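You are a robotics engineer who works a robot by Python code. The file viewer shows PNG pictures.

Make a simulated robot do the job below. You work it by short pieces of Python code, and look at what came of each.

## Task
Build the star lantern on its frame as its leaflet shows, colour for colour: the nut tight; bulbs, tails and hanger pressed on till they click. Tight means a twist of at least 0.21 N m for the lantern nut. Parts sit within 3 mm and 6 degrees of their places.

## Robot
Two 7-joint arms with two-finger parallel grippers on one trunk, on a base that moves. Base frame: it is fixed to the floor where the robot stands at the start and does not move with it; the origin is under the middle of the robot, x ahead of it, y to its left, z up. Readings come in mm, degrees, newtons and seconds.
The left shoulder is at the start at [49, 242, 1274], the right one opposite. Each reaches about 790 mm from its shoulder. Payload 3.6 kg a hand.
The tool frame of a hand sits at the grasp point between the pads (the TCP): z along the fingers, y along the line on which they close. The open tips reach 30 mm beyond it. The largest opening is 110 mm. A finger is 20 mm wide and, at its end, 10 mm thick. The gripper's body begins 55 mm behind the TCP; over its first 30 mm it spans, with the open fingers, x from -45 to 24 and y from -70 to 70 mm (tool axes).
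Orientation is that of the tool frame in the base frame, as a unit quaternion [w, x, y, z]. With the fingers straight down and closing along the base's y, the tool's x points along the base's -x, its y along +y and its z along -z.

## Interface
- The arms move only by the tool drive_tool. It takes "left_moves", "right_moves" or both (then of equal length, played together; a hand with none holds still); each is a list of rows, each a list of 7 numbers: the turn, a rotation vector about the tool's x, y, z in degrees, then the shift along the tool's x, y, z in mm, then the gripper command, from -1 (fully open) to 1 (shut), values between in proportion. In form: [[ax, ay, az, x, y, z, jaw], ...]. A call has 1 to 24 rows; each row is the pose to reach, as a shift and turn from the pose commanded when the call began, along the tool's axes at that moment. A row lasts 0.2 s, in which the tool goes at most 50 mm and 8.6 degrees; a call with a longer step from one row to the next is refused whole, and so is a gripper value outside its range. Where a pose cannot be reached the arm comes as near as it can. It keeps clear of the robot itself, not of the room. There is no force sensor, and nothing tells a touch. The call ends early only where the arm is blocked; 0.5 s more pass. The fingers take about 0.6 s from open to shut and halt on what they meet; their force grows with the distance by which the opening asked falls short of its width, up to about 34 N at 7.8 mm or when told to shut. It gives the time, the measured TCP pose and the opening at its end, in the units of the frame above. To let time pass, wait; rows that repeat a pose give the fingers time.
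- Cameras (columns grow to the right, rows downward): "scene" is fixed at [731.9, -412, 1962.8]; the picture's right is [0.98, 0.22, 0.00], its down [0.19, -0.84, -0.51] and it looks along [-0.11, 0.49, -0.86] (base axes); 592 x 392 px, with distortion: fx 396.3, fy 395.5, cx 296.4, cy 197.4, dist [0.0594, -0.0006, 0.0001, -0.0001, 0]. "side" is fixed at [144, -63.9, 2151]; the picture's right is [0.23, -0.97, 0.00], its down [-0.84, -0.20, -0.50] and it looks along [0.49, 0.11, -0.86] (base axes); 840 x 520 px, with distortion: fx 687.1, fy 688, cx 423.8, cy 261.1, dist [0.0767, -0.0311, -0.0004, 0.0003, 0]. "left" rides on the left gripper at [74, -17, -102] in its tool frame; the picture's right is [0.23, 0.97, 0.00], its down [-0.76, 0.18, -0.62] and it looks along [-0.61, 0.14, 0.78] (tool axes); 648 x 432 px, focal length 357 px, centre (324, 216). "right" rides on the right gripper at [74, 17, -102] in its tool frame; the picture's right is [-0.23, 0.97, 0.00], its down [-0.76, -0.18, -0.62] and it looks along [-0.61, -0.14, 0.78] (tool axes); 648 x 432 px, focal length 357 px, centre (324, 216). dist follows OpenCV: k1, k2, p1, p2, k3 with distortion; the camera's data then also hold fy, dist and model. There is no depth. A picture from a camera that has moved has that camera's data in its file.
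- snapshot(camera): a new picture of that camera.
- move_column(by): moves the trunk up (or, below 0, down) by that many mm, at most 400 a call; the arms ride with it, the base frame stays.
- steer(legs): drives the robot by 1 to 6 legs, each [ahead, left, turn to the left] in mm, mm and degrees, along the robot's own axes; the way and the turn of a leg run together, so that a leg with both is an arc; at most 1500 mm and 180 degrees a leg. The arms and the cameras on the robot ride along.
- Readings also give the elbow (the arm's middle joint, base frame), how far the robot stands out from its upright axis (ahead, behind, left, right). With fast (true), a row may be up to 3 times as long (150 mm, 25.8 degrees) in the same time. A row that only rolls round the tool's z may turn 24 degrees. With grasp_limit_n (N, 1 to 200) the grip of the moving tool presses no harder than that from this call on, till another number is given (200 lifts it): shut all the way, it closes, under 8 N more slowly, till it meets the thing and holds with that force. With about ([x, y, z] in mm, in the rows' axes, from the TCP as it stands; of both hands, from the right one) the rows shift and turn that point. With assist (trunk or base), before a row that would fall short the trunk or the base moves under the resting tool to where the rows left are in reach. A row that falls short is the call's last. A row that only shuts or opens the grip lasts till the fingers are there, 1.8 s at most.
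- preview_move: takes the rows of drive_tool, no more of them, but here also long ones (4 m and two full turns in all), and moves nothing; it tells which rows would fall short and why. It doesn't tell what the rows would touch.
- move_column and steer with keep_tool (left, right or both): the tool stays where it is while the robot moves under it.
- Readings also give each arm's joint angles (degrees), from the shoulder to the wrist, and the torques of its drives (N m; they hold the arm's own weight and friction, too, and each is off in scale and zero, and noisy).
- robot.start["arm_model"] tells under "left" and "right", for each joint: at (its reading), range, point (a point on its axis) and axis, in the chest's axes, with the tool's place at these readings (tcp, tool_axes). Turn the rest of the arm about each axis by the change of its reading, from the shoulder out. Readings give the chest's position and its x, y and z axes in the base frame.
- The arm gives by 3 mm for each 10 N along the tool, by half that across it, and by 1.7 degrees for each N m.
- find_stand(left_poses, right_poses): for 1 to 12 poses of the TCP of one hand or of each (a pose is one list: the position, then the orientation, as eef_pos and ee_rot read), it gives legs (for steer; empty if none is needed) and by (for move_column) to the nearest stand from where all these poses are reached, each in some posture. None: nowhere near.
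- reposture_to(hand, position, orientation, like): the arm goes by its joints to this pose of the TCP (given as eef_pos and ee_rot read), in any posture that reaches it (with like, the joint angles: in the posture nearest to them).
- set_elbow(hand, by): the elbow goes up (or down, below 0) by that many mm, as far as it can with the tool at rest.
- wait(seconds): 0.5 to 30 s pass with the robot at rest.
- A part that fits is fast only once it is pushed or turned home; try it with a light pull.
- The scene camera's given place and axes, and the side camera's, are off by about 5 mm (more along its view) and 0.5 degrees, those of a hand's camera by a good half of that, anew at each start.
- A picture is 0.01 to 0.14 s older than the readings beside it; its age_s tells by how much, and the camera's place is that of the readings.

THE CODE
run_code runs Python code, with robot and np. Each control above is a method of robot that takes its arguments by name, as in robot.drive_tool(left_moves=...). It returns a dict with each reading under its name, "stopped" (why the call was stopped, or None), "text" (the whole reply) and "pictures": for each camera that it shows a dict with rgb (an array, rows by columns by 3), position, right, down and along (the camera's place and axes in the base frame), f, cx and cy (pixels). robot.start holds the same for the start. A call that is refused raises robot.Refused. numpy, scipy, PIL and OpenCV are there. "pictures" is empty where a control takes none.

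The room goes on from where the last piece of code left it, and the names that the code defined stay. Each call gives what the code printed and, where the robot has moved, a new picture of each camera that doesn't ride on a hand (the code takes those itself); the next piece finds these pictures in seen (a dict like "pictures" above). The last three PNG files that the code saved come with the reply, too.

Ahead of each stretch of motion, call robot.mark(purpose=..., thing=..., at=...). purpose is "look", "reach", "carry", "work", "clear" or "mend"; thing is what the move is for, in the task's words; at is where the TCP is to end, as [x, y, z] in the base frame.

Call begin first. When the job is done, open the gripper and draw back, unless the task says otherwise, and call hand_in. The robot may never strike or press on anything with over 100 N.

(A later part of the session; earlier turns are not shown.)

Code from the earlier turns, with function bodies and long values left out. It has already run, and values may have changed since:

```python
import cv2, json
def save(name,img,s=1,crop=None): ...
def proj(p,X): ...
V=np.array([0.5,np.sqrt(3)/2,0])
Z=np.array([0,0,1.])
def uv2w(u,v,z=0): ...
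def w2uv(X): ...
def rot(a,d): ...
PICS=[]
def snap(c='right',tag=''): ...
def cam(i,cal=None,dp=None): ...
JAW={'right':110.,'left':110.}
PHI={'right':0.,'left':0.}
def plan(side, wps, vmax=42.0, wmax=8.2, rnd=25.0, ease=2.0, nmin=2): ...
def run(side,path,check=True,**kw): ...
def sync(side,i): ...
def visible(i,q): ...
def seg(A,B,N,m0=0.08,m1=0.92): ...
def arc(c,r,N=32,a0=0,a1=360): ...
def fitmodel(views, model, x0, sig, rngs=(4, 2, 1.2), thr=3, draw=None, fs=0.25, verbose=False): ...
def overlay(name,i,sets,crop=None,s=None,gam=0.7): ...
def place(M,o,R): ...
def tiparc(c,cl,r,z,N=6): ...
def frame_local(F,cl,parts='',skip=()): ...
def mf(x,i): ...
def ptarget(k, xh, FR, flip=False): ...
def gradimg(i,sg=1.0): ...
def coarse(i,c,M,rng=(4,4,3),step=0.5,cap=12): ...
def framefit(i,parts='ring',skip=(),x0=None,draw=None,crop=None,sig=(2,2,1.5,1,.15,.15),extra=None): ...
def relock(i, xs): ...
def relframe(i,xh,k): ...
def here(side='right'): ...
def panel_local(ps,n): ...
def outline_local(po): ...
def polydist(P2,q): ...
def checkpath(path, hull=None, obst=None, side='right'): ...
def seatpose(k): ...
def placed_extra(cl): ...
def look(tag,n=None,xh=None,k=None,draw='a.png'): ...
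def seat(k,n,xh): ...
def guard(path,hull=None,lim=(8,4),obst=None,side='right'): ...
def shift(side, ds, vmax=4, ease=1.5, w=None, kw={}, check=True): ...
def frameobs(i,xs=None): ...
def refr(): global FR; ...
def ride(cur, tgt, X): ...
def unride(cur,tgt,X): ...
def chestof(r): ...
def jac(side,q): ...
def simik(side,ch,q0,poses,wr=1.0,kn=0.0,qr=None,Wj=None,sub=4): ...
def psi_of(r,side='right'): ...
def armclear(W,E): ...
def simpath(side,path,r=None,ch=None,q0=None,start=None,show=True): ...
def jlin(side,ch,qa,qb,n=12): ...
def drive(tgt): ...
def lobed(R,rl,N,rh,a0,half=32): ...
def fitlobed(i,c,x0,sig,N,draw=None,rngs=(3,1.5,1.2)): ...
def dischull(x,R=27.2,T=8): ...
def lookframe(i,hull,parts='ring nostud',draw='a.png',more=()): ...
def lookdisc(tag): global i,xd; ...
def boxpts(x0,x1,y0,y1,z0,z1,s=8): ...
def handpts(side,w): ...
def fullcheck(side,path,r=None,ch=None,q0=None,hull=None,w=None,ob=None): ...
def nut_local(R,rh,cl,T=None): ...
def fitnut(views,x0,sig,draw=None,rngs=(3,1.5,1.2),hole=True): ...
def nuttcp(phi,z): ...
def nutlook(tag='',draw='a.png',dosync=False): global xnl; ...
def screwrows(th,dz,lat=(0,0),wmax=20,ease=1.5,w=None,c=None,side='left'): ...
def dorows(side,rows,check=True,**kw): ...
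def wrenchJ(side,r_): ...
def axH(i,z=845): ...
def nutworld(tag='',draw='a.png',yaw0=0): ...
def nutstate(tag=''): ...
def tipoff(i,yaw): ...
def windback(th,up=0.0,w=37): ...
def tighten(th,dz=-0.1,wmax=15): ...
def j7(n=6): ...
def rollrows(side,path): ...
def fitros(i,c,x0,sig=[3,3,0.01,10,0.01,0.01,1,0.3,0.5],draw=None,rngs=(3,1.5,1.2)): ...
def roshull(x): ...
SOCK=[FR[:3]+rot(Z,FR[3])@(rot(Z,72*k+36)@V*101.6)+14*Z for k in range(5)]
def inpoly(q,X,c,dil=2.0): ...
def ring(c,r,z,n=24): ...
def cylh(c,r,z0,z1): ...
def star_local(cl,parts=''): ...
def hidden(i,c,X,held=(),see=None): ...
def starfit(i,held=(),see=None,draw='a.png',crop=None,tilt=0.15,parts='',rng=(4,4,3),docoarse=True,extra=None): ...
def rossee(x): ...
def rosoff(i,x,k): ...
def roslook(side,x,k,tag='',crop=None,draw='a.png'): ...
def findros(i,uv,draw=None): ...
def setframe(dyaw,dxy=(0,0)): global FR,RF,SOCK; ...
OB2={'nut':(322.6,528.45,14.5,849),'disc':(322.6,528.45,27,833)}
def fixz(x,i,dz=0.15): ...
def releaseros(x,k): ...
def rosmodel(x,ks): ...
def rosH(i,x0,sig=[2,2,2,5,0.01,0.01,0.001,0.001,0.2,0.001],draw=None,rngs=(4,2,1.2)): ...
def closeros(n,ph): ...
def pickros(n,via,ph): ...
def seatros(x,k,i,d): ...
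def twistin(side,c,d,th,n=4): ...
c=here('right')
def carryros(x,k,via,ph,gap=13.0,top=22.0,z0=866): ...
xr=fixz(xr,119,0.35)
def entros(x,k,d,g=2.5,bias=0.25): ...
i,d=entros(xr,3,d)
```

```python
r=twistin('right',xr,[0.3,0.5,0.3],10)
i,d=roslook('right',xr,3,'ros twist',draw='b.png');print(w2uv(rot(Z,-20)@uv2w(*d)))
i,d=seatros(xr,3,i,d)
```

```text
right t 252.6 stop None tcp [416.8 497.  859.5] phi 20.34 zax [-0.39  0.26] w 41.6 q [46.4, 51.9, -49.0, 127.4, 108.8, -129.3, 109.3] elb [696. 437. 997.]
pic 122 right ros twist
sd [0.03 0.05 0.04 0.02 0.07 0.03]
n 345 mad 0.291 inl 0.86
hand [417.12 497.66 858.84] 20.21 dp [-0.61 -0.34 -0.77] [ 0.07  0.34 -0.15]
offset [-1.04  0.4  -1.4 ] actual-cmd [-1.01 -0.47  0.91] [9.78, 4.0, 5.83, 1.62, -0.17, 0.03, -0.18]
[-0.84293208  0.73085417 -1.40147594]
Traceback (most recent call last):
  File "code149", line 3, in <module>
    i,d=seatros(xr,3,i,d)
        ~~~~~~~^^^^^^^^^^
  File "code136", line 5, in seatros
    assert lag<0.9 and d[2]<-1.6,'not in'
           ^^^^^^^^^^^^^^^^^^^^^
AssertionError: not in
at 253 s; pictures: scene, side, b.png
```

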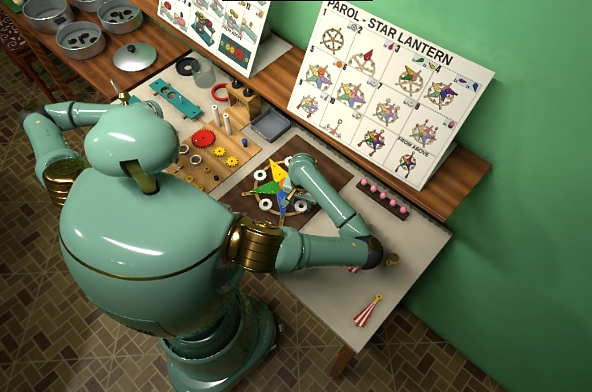

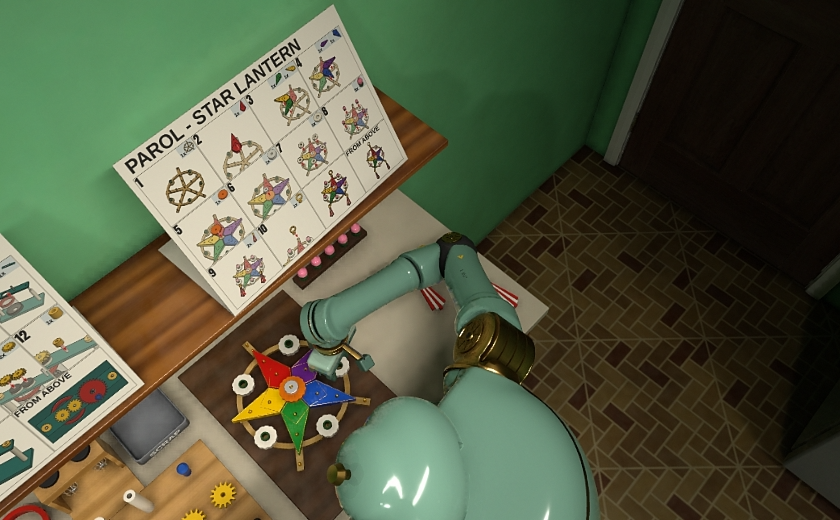

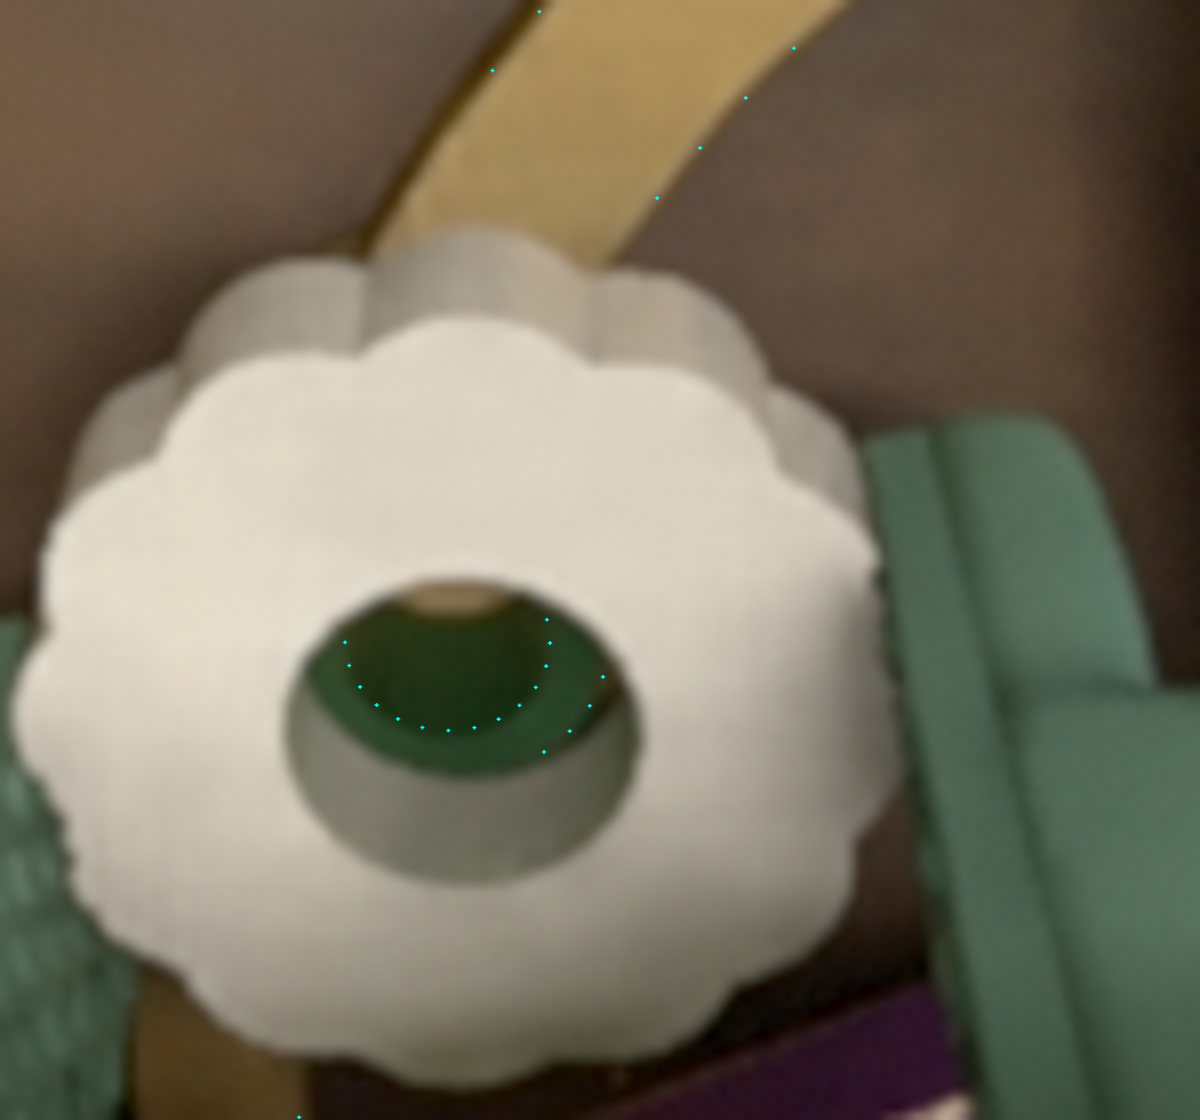

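```python
r=twistin('right',xr,[0.9,0.0,-0.4],-10)
i,d=roslook('right',xr,3,'ros twist',draw='b.png');print(w2uv(rot(Z,-30)@uv2w(*d)))
i,d=seatros(xr,3,i,d)
```

```text
right t 253.7 stop None tcp [417.8 497.3 859.9] phi 30.0 zax [-0.46  0.48] w 41.6 q [45.5, 52.0, -48.1, 127.9, 108.5, -129.5, 99.6] elb [698. 432. 996.]
pic 123 right ros twist
sd [0.03 0.04 0.04 0.02 0.05 0.03]
n 397 mad 0.299 inl 0.87
hand [418.22 496.79 859.5 ] 29.78 dp [-0.   -0.36  0.15] [-0.31  0.09 -0.18]
offset [ 0.37 -0.4  -0.74] actual-cmd [-0.56 -1.14  1.96] [8.26, 5.67, 5.66, 0.93, -0.44, -0.18, -0.19]
[ 0.11440571 -0.53245851 -0.74154939]
Traceback (most recent call last):
  File "code150", line 3, in <module>
    i,d=seatros(xr,3,i,d)
        ~~~~~~~^^^^^^^^^^
  File "code136", line 5, in seatros
    assert lag<0.9 and d[2]<-1.6,'not in'
           ^^^^^^^^^^^^^^^^^^^^^
AssertionError: not in
at 254 s; pictures: scene, side, b.png
```

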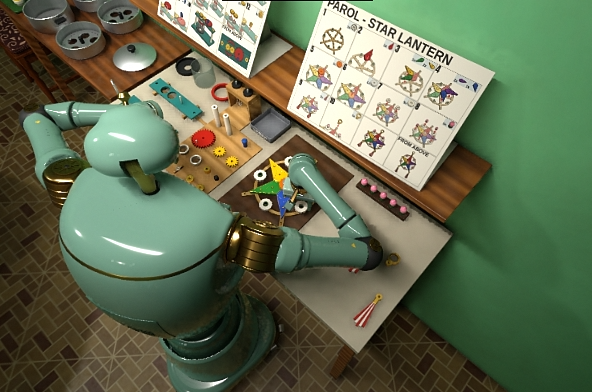

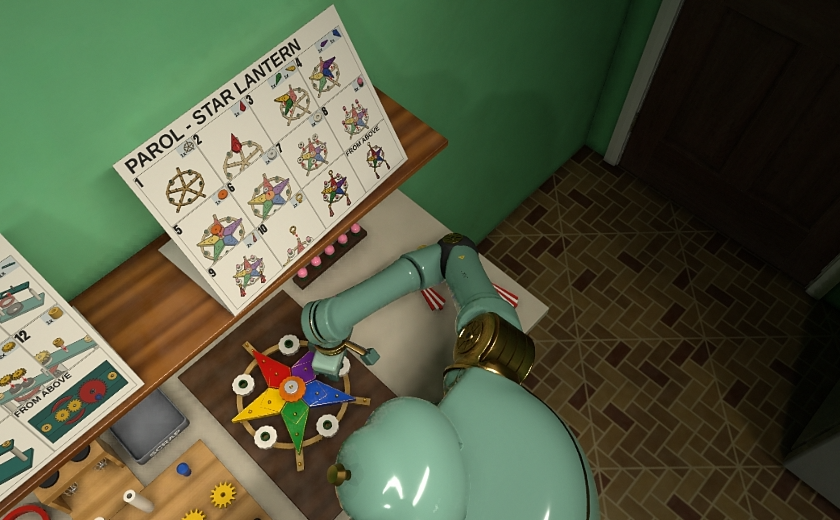

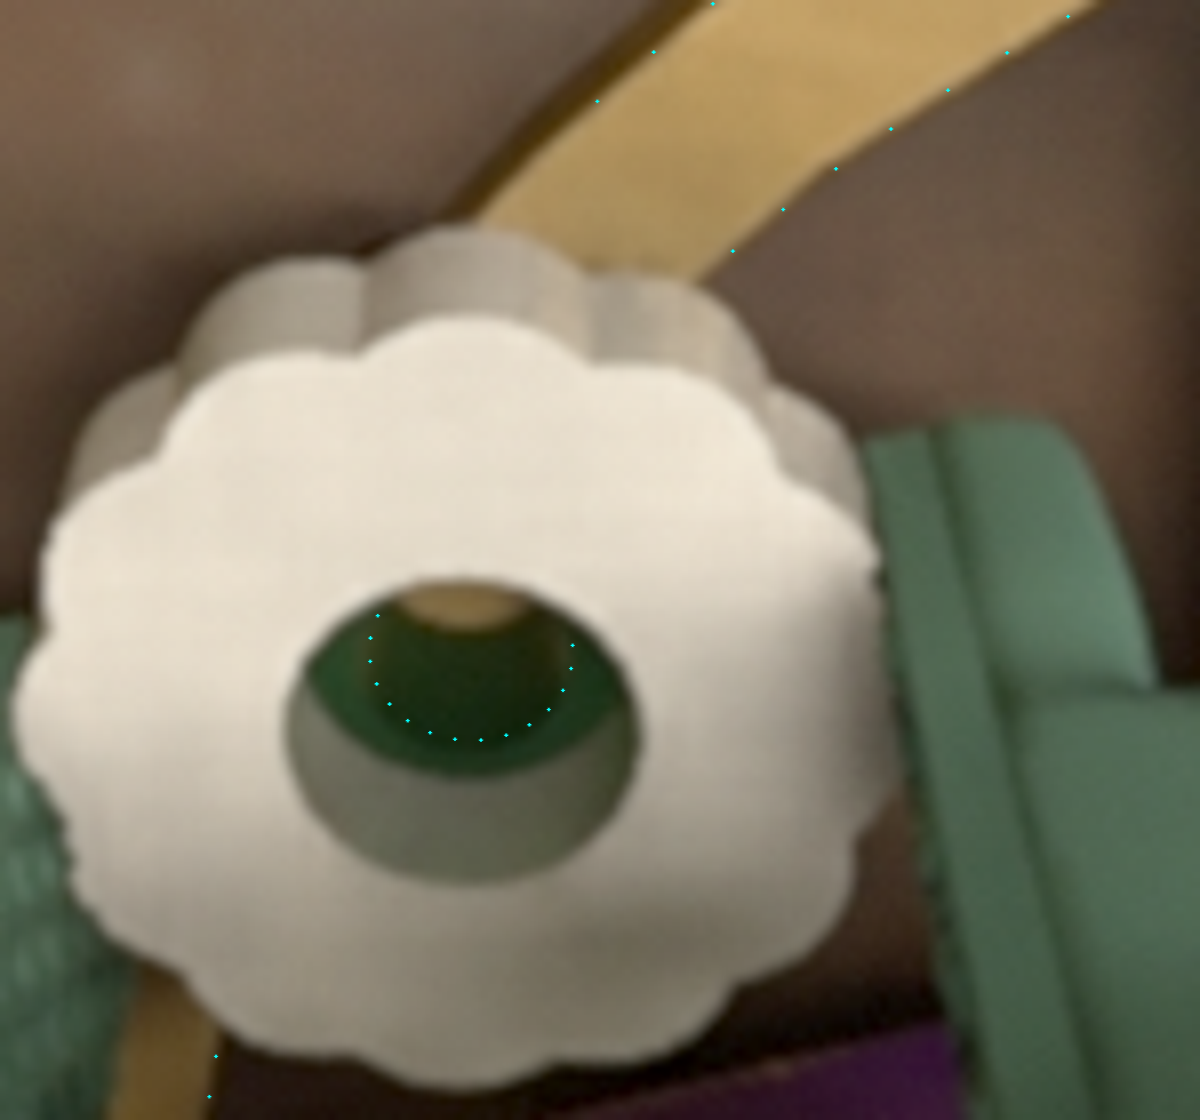

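```python
r=shift('right',[[-1.2,1.0,0.4]],vmax=0.6)
i,d=roslook('right',xr,3,'ros push',draw='b.png');print(w2uv(rot(Z,-30)@uv2w(*d)))
i,d=seatros(xr,3,i,d)
```

```text
right t 255.0 stop None tcp [417.4 499.1 858.7] phi 30.0 zax [-0.38  0.34] w 41.6 q [45.8, 51.5, -48.5, 127.3, 108.5, -129.8, 99.6] elb [697. 438. 994.]
pic 124 right ros push
sd [0.03 0.05 0.04 0.02 0.06 0.03]
n 385 mad 0.298 inl 0.83
hand [417.16 498.74 857.72] 29.94 dp [-0.4  -0.44 -0.78] [-0.23  0.08 -0.04]
offset [-0.63  1.57 -2.52] actual-cmd [-0.41 -0.18 -0.22] [10.19, 4.07, 7.28, 2.43, -0.25, 0.22, -0.23]
[ 0.23924965  1.67754661 -2.52040366]
right t 256.5 stop None tcp [417.5 497.5 846.1] phi 30.0 zax [-0.32  0.56] w 41.6 q [43.5, 51.0, -48.1, 126.6, 105.2, -128.2, 97.7] elb [696. 429. 986.]
pic 125 right ros seat
sd [0.04 0.06 0.06 0.03 0.07 0.03]
n 311 mad 0.305 inl 0.87
hand [417.11 497.44 845.53] 29.8 dp [-0.45 -0.56  0.09] [ 0.24  0.23 -0.17]
offset [ -0.72   0.61 -14.72] actual-cmd [-0.65 -1.02 -0.1 ] [9.91, 4.22, 6.02, 3.21, 0.23, 0.18, -0.16]
at 257 s; pictures: scene, side, b.png, a.png
```

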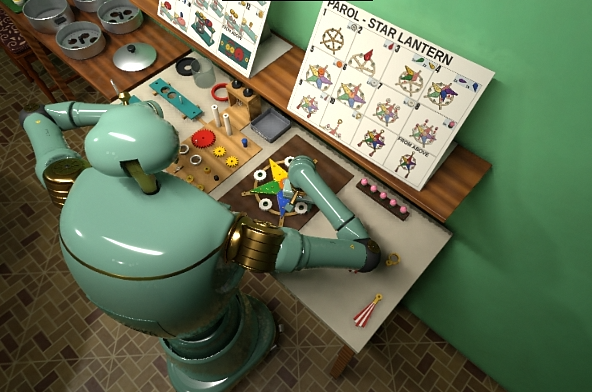

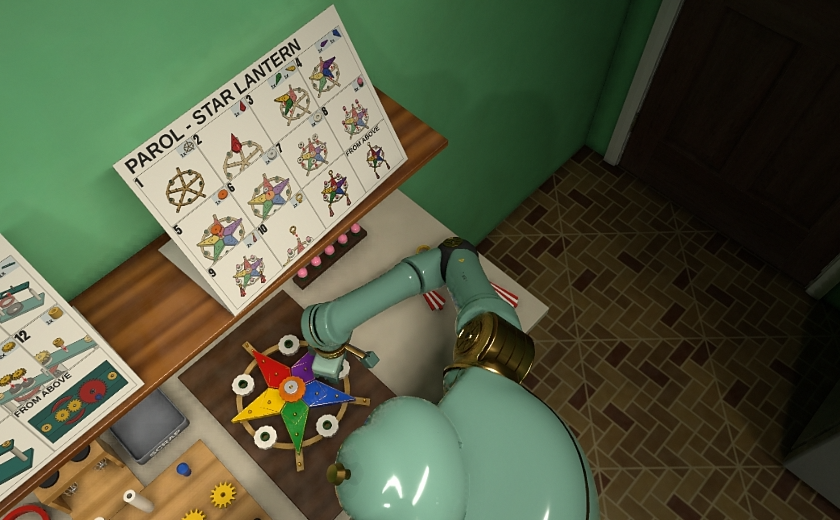

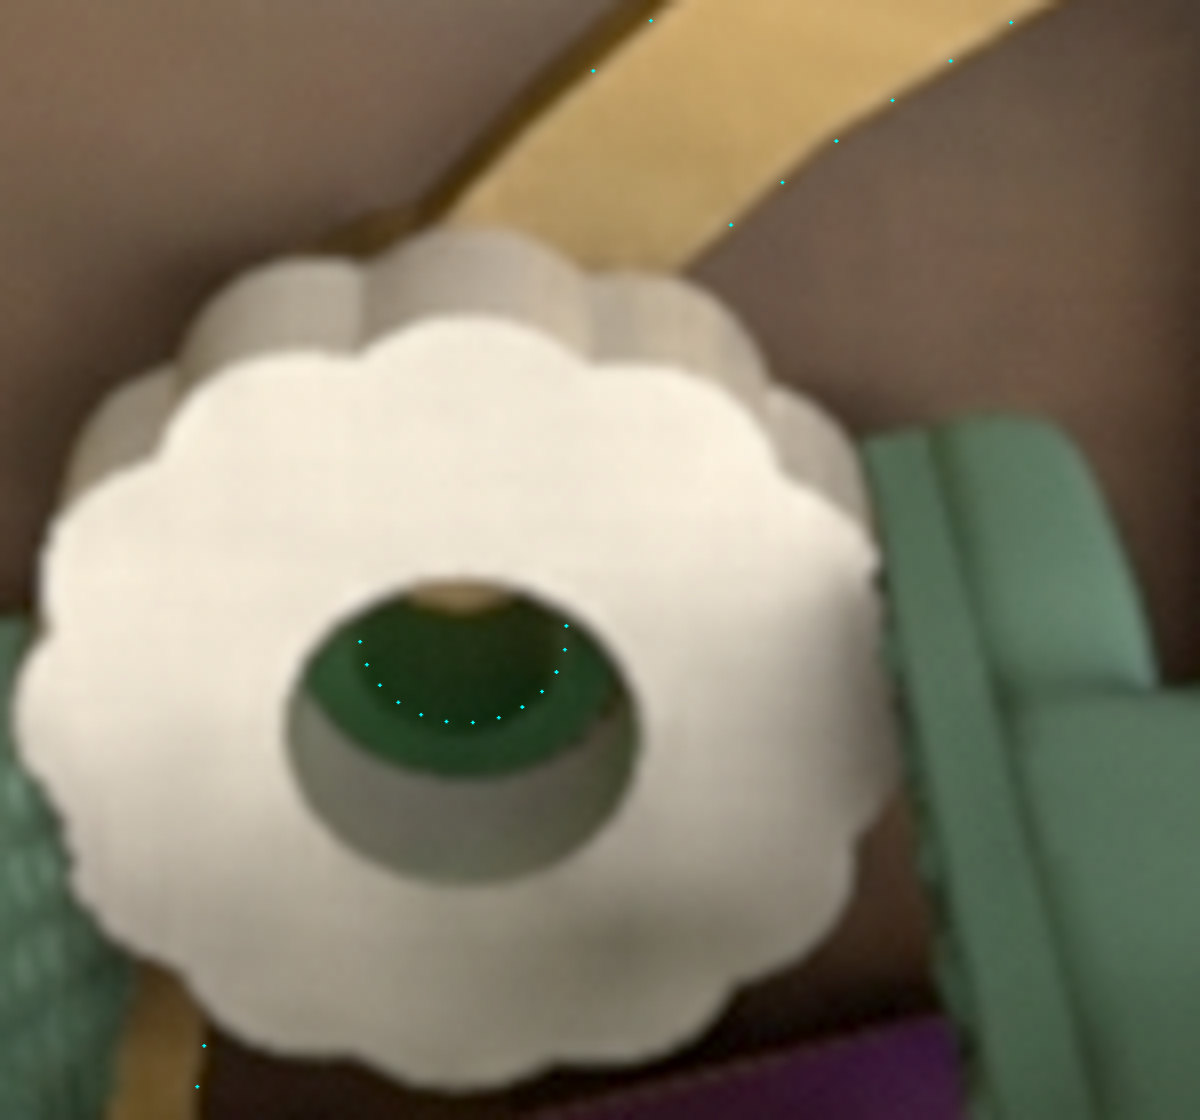

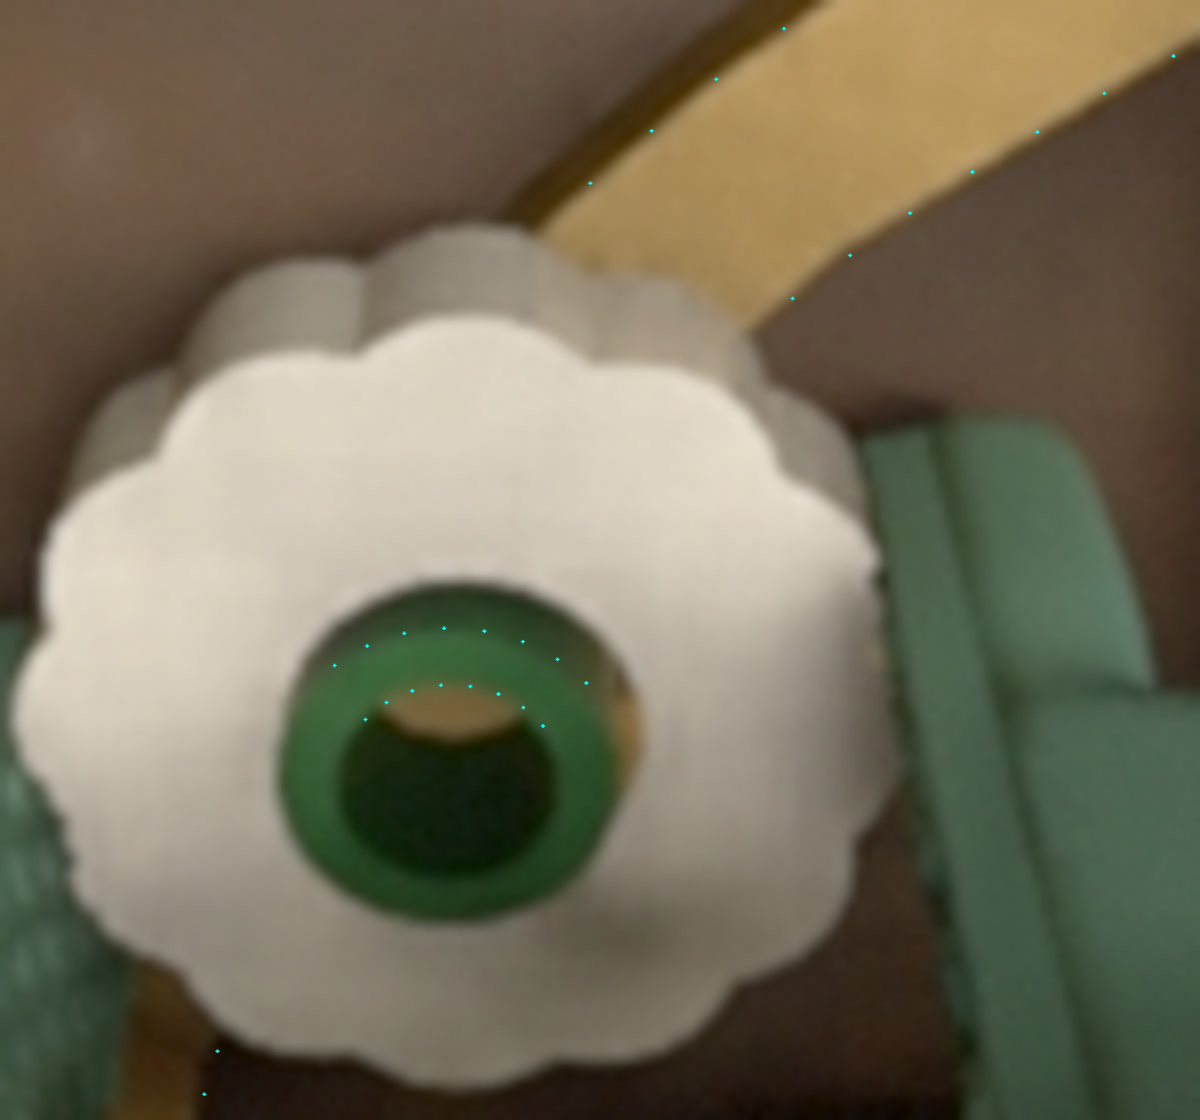

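```python
releaseros(xr,3)
ims=[]
for i in range(len(PICS)):
    p=PICS[i]
    if p['cam'] not in('right','left'): continue
    c=cam(i)
    for k,u_ in enumerate((513.6,553.8,593.8,633.8,674.0)):
        X=np.array([uv2w(u_,712,z) for z in(812,830,848)]);q=proj(c,X);PICS[i].pop('mask',None)
        if ((X-c['position'])@c['along']>0).all() and visible(i,q).all():
            d=np.linalg.norm(X[1]-c['position']);print(i,k,q[1].round(),round(d),'elev',round(np.degrees(np.arcsin((c['position'][2]-830)/d))));ims.append((i,k,q[1],d))
```

```text
right t 257.4 stop None tcp [417.1 497.4 845.8] phi 30.16 zax [-0.21  0.53] w 51.5 q [43.6, 50.9, -48.3, 126.4, 105.2, -128.3, 97.5] elb [699. 431. 986.]
pic 126 right ros released
n 83 mad 0.161 inl 0.94
126 [418.75 496.06 823.43] [14.89 -0.    0.   22.05  6.75  8.83] sd [0.02 0.04 0.07 0.13 0.01 0.01 0.   0.   0.02]
sync: actual-assumed [-0.65 -1.02 -0.1 ] [ 0.67  0.22 -0.21]
Traceback (most recent call last):
  File "code152", line 9, in <module>
    if ((X-c['position'])@c['along']>0).all() and visible(i,q).all():
                                                  ~~~~~~~^^^^^
  File "code20", line 17, in visible
    m=gmask(i);ok&=m[np.clip(np.round(q[:,1]).astype(int),0,H-1),np.clip(np.round(q[:,0]).astype(int),0,W-1)]==0
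  File "code20", line 5, in gmask
    m=np.zeros((432,648),np.uint8);c=camtool(i);h=p['w']/2
                                                  ~^^^^^
KeyError: 'w'
at 257 s; pictures: scene, side, b.png
```

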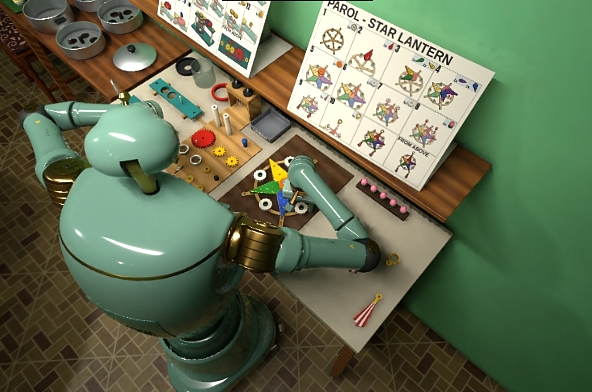

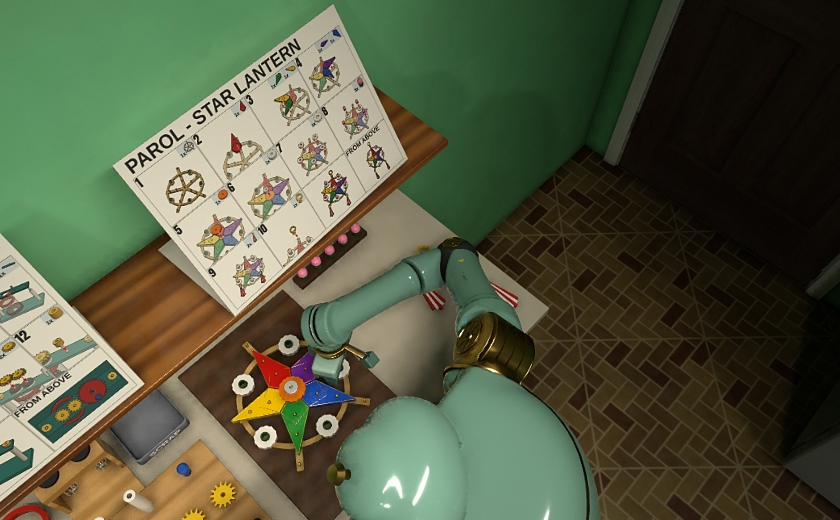

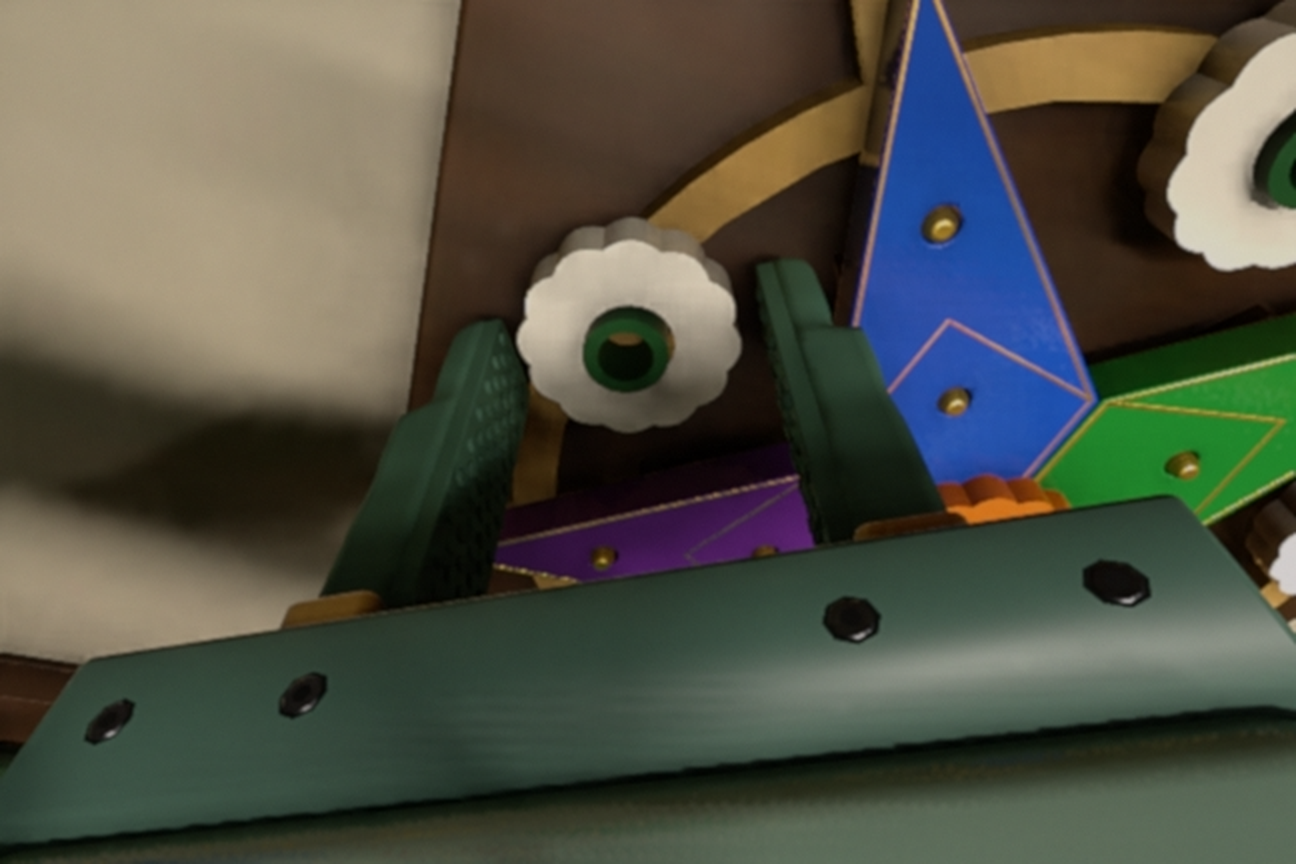

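```python
ims=[]
for i in range(len(PICS)):
    p=PICS[i]
    if p['cam'] not in('right','left') or 'w' not in p: continue
    c=cam(i)
    for k,u_ in enumerate((513.6,553.8,593.8,633.8,674.0)):
        X=np.array([uv2w(u_,712,z) for z in(812,830,848)]);q=proj(c,X);PICS[i].pop('mask',None)
        if ((X-c['position'])@c['along']>0).all() and visible(i,q).all():
            d=np.linalg.norm(X[1]-c['position']);print(i,k,q[1].round(),round(d),'elev',round(np.degrees(np.arcsin((c['position'][2]-830)/d))));ims.append((i,k,q[1],d))
def rect(i,X,half=35,n=420):
    # virtual upright camera looking at X
    c=cam(i);a=X-c['position'];d=np.linalg.norm(a);a/=d;r_=np.cross(a,Z);r_/=np.linalg.norm(r_);up=np.cross(r_,a)
    g=np.linspace(-half,half,n);P=X+g[None,:,None]*r_-g[:,None,None]*up;q=proj(c,P.reshape(-1,3)).reshape(n,n,2).astype(np.float32)
    im=cv2.remap(PICS[i]['rgb'],q[...,0],q[...,1],cv2.INTER_CUBIC);return np.uint8(255*(im/255.)**0.6)
sel=sorted(ims,key=lambda a:a[3]);out=[];seen_=set()
for i,k,q,d in sel:
    key=(k,round(d/12))
    if key in seen_: continue
    seen_.add(key);im=rect(i,uv2w((513.6,553.8,593.8,633.8,674.0)[k],712,826));cv2.putText(im,'%d %d'%(i,k),(5,25),0,0.8,(255,255,0),2);out.append(im)
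out=out[:8]+[np.zeros_like(out[0])]*max(0,8-len(out))
save('a.png',np.vstack([np.hstack(out[:4]),np.hstack(out[4:8])]))
save('b.png',seen['side']['rgb'],8,crop=[220,85,400,310])
```

```text
97 2 [ 88. 282.] 181 elev 34
98 0 [ 50. 270.] 253 elev 33
99 0 [ 41. 278.] 248 elev 32
100 0 [ 40. 283.] 248 elev 31
101 0 [ 40. 283.] 248 elev 31
102 0 [ 42. 282.] 248 elev 32
103 0 [ 39. 288.] 246 elev 31
at 257 s; pictures: a.png, b.png
```

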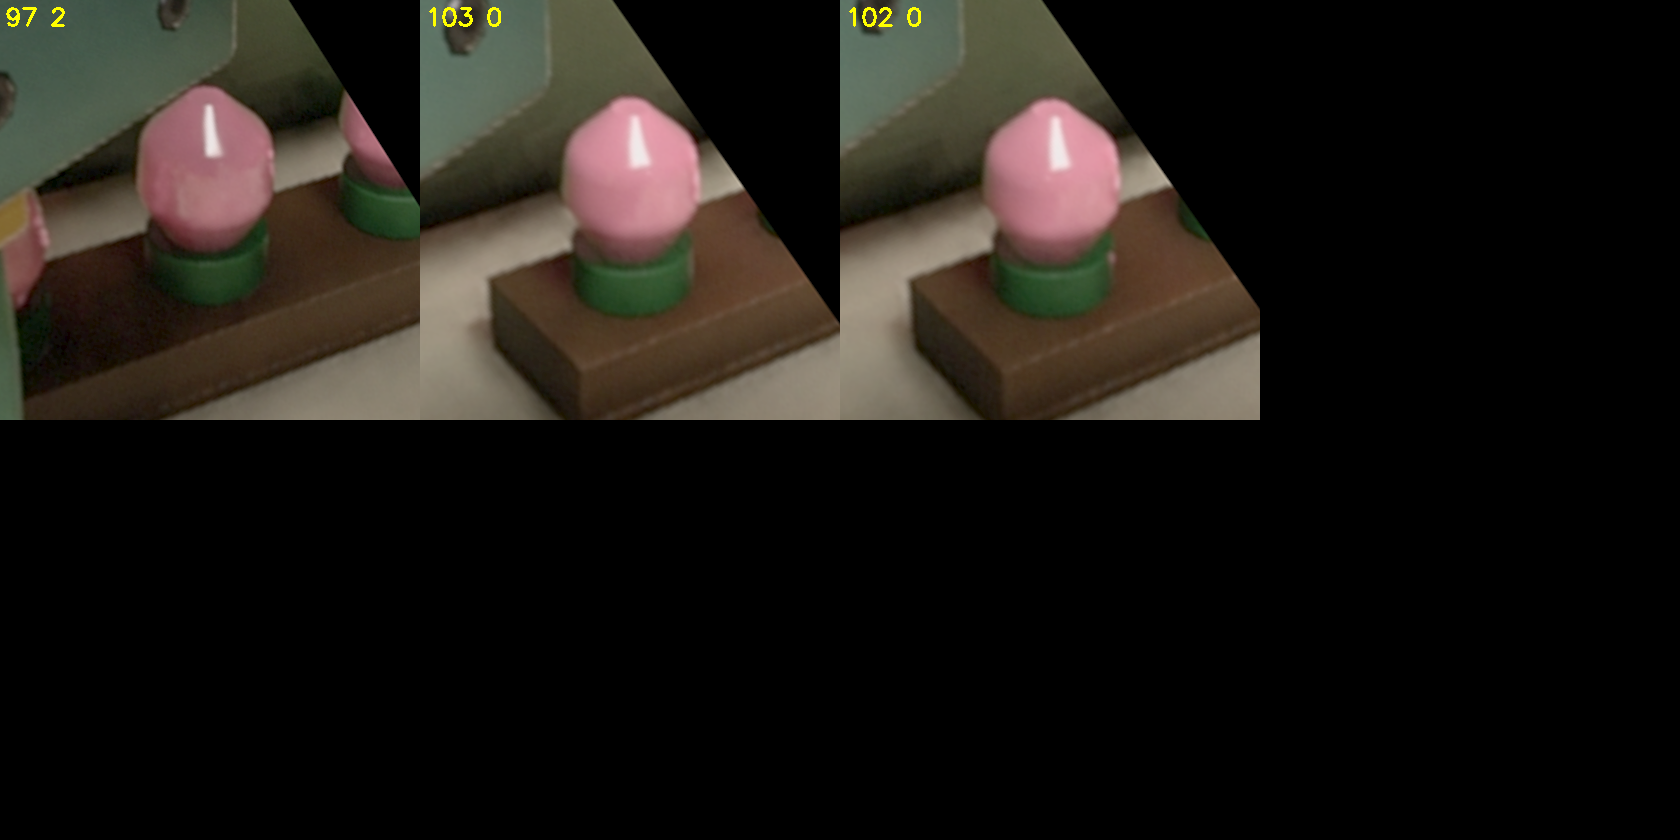

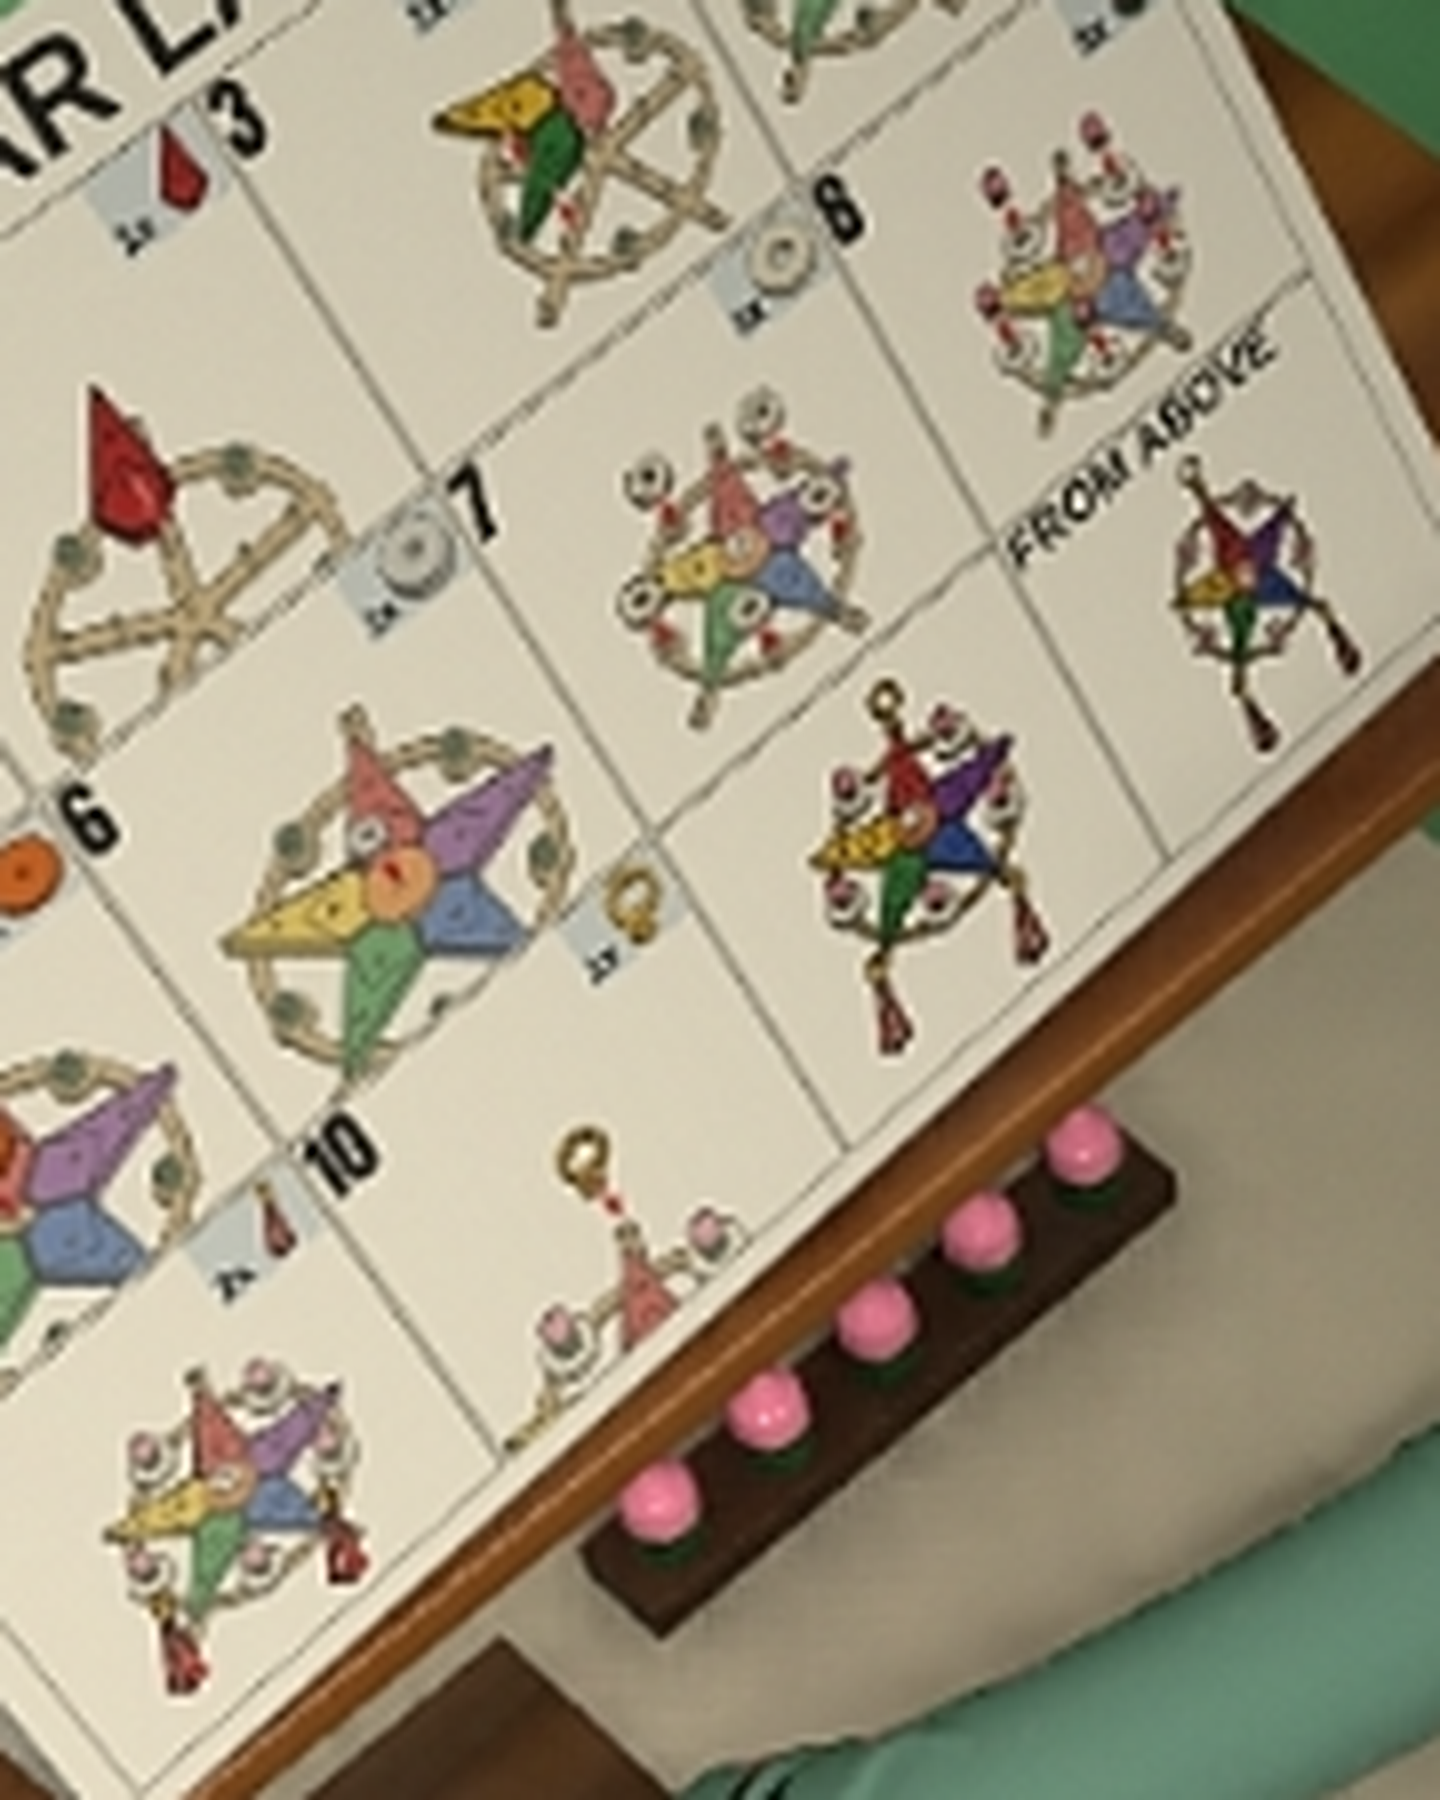

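```python
def sil(prof,cl,N=5,m0=0.12,m1=0.88,segs=None):
    # silhouette lines of cone segments about local z; prof: list of (r,z)
    D=np.linalg.norm(cl[:2]);a0=np.arctan2(cl[1],cl[0]);out=[]
    for j,((r0,z0),(r1,z1)) in enumerate(zip(prof[:-1],prof[1:])):
        if segs is not None and j not in segs: continue
        rp=(r1-r0)/(z1-z0);cs=np.clip((r0+rp*(cl[2]-z0))/D,-0.999,0.999);da=np.arccos(cs)
        for s in(-1,1):
            e=np.array([np.cos(a0+s*da),np.sin(a0+s*da),0]);out.append((*seg(r0*e+z0*Z,r1*e+z1*Z,N,m0,m1),'edge',None))
    return out
def bulb_side(P,cl):
    rc,hc,r1,rb,za,zb,rt,zt=P;a0=np.degrees(np.arctan2(cl[1],cl[0]))
    prof=[(r1,hc),(rb,za),(rb,zb),(rt,zt)]
    M=sil(prof,cl,segs=(1,2))+sil(prof,cl,segs=(0,),m0=0.55,m1=0.95)+sil([(rc,0),(rc,hc)],cl)
    M+=[(*arc([0,0,0],rc,12,a0-70,a0+70),'edge',None),(*arc([0,0,zt],rt,5,a0+130,a0+230),'edge',None)]
    return M
P0=np.array([10,8,7,11,19,27,3,38.])
for i,k,u_ in((97,2,593.8),(103,0,513.6),(98,0,513.6)):
    c=cam(i)
    x0=np.r_[uv2w(u_,712,809),P0]
    m=lambda x,i:place(bulb_side(x[3:],c['position']-x[:3]),x[:3],np.eye(3))
    d,sc=coarse(i,c,m(x0,i),rng=(4,4,0));x0[:3]+=d
    x,sd=fitmodel([(i,c)],m,x0,[3,3,0.01,1,2,1,1,3,3,1,3],rngs=(4,2,1.2),verbose=True,draw={97:'a.png',103:'b.png',98:None}[i],thr=1.5)
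    print(i,w2uv(x[:3]).round(2),x[3:].round(2),sd.round(2))
```

```text
n 42 mad 0.208 inl 0.86
97 [595.92 718.03 809.  ] [10.68  8.01  7.   11.41 16.92 27.53  2.8  35.69] [0.1  0.07 0.01 0.04 1.18 0.61 0.06 0.19 0.13 0.83 0.8 ]
n 50 mad 0.314 inl 0.86
103 [515.15 713.88 809.  ] [10.    9.13  6.47 11.39 18.4  26.97 -1.18 39.41] [0.19 0.1  0.01 0.13 2.18 1.14 0.09 0.42 0.22 0.74 0.48]
n 54 mad 0.247 inl 0.89
98 [515.44 714.59 809.  ] [10.54  9.58  6.38 11.17 16.89 27.07  2.99 34.93] [0.12 0.07 0.01 0.06 1.84 1.04 0.08 0.38 0.17 0.37 0.29]
at 257 s; pictures: a.png, b.png
```

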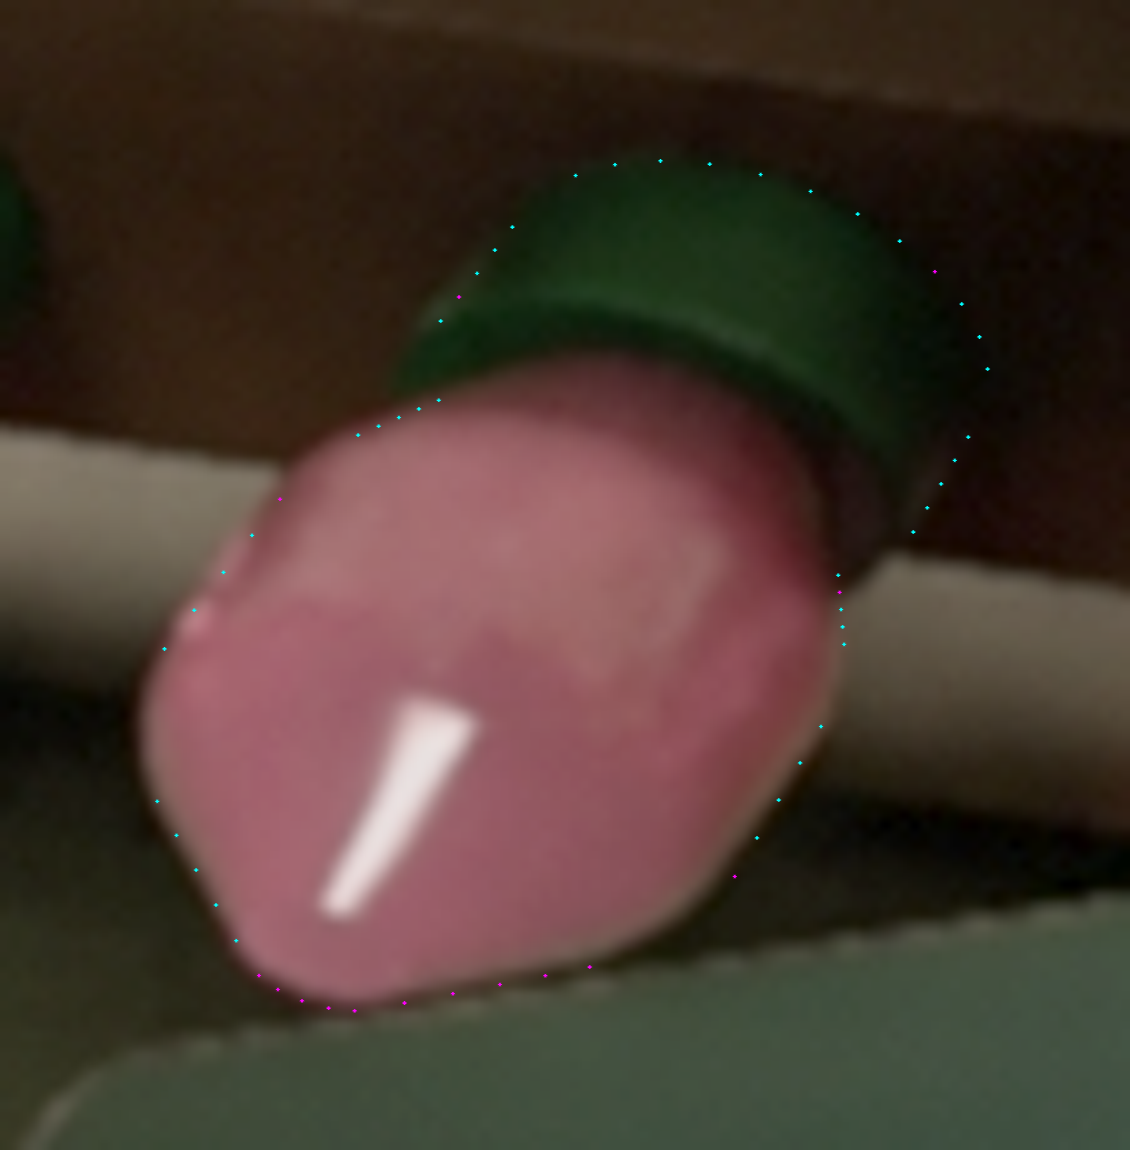

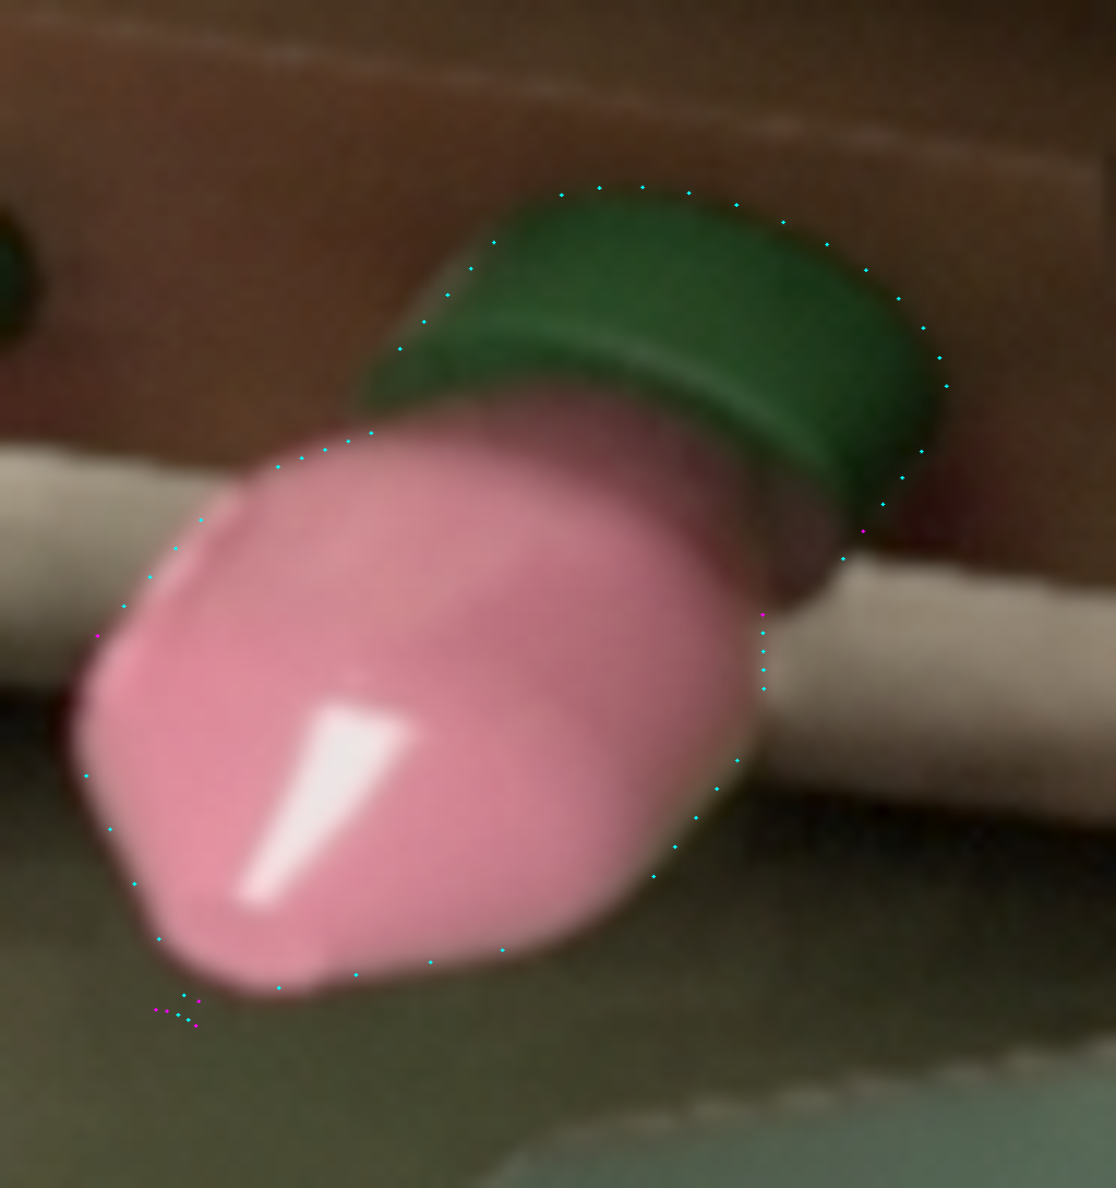

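```python
def zoom(name,i,crop,s=10,gam=0.55,sets=()):
    overlay(name,i,list(sets),crop=crop,s=s,gam=gam)
zoom('a.png',98,[0,190,130,310],10)
zoom('b.png',97,[230,210,380,310],9)
```

```text
at 257 s; pictures: a.png, b.png
```

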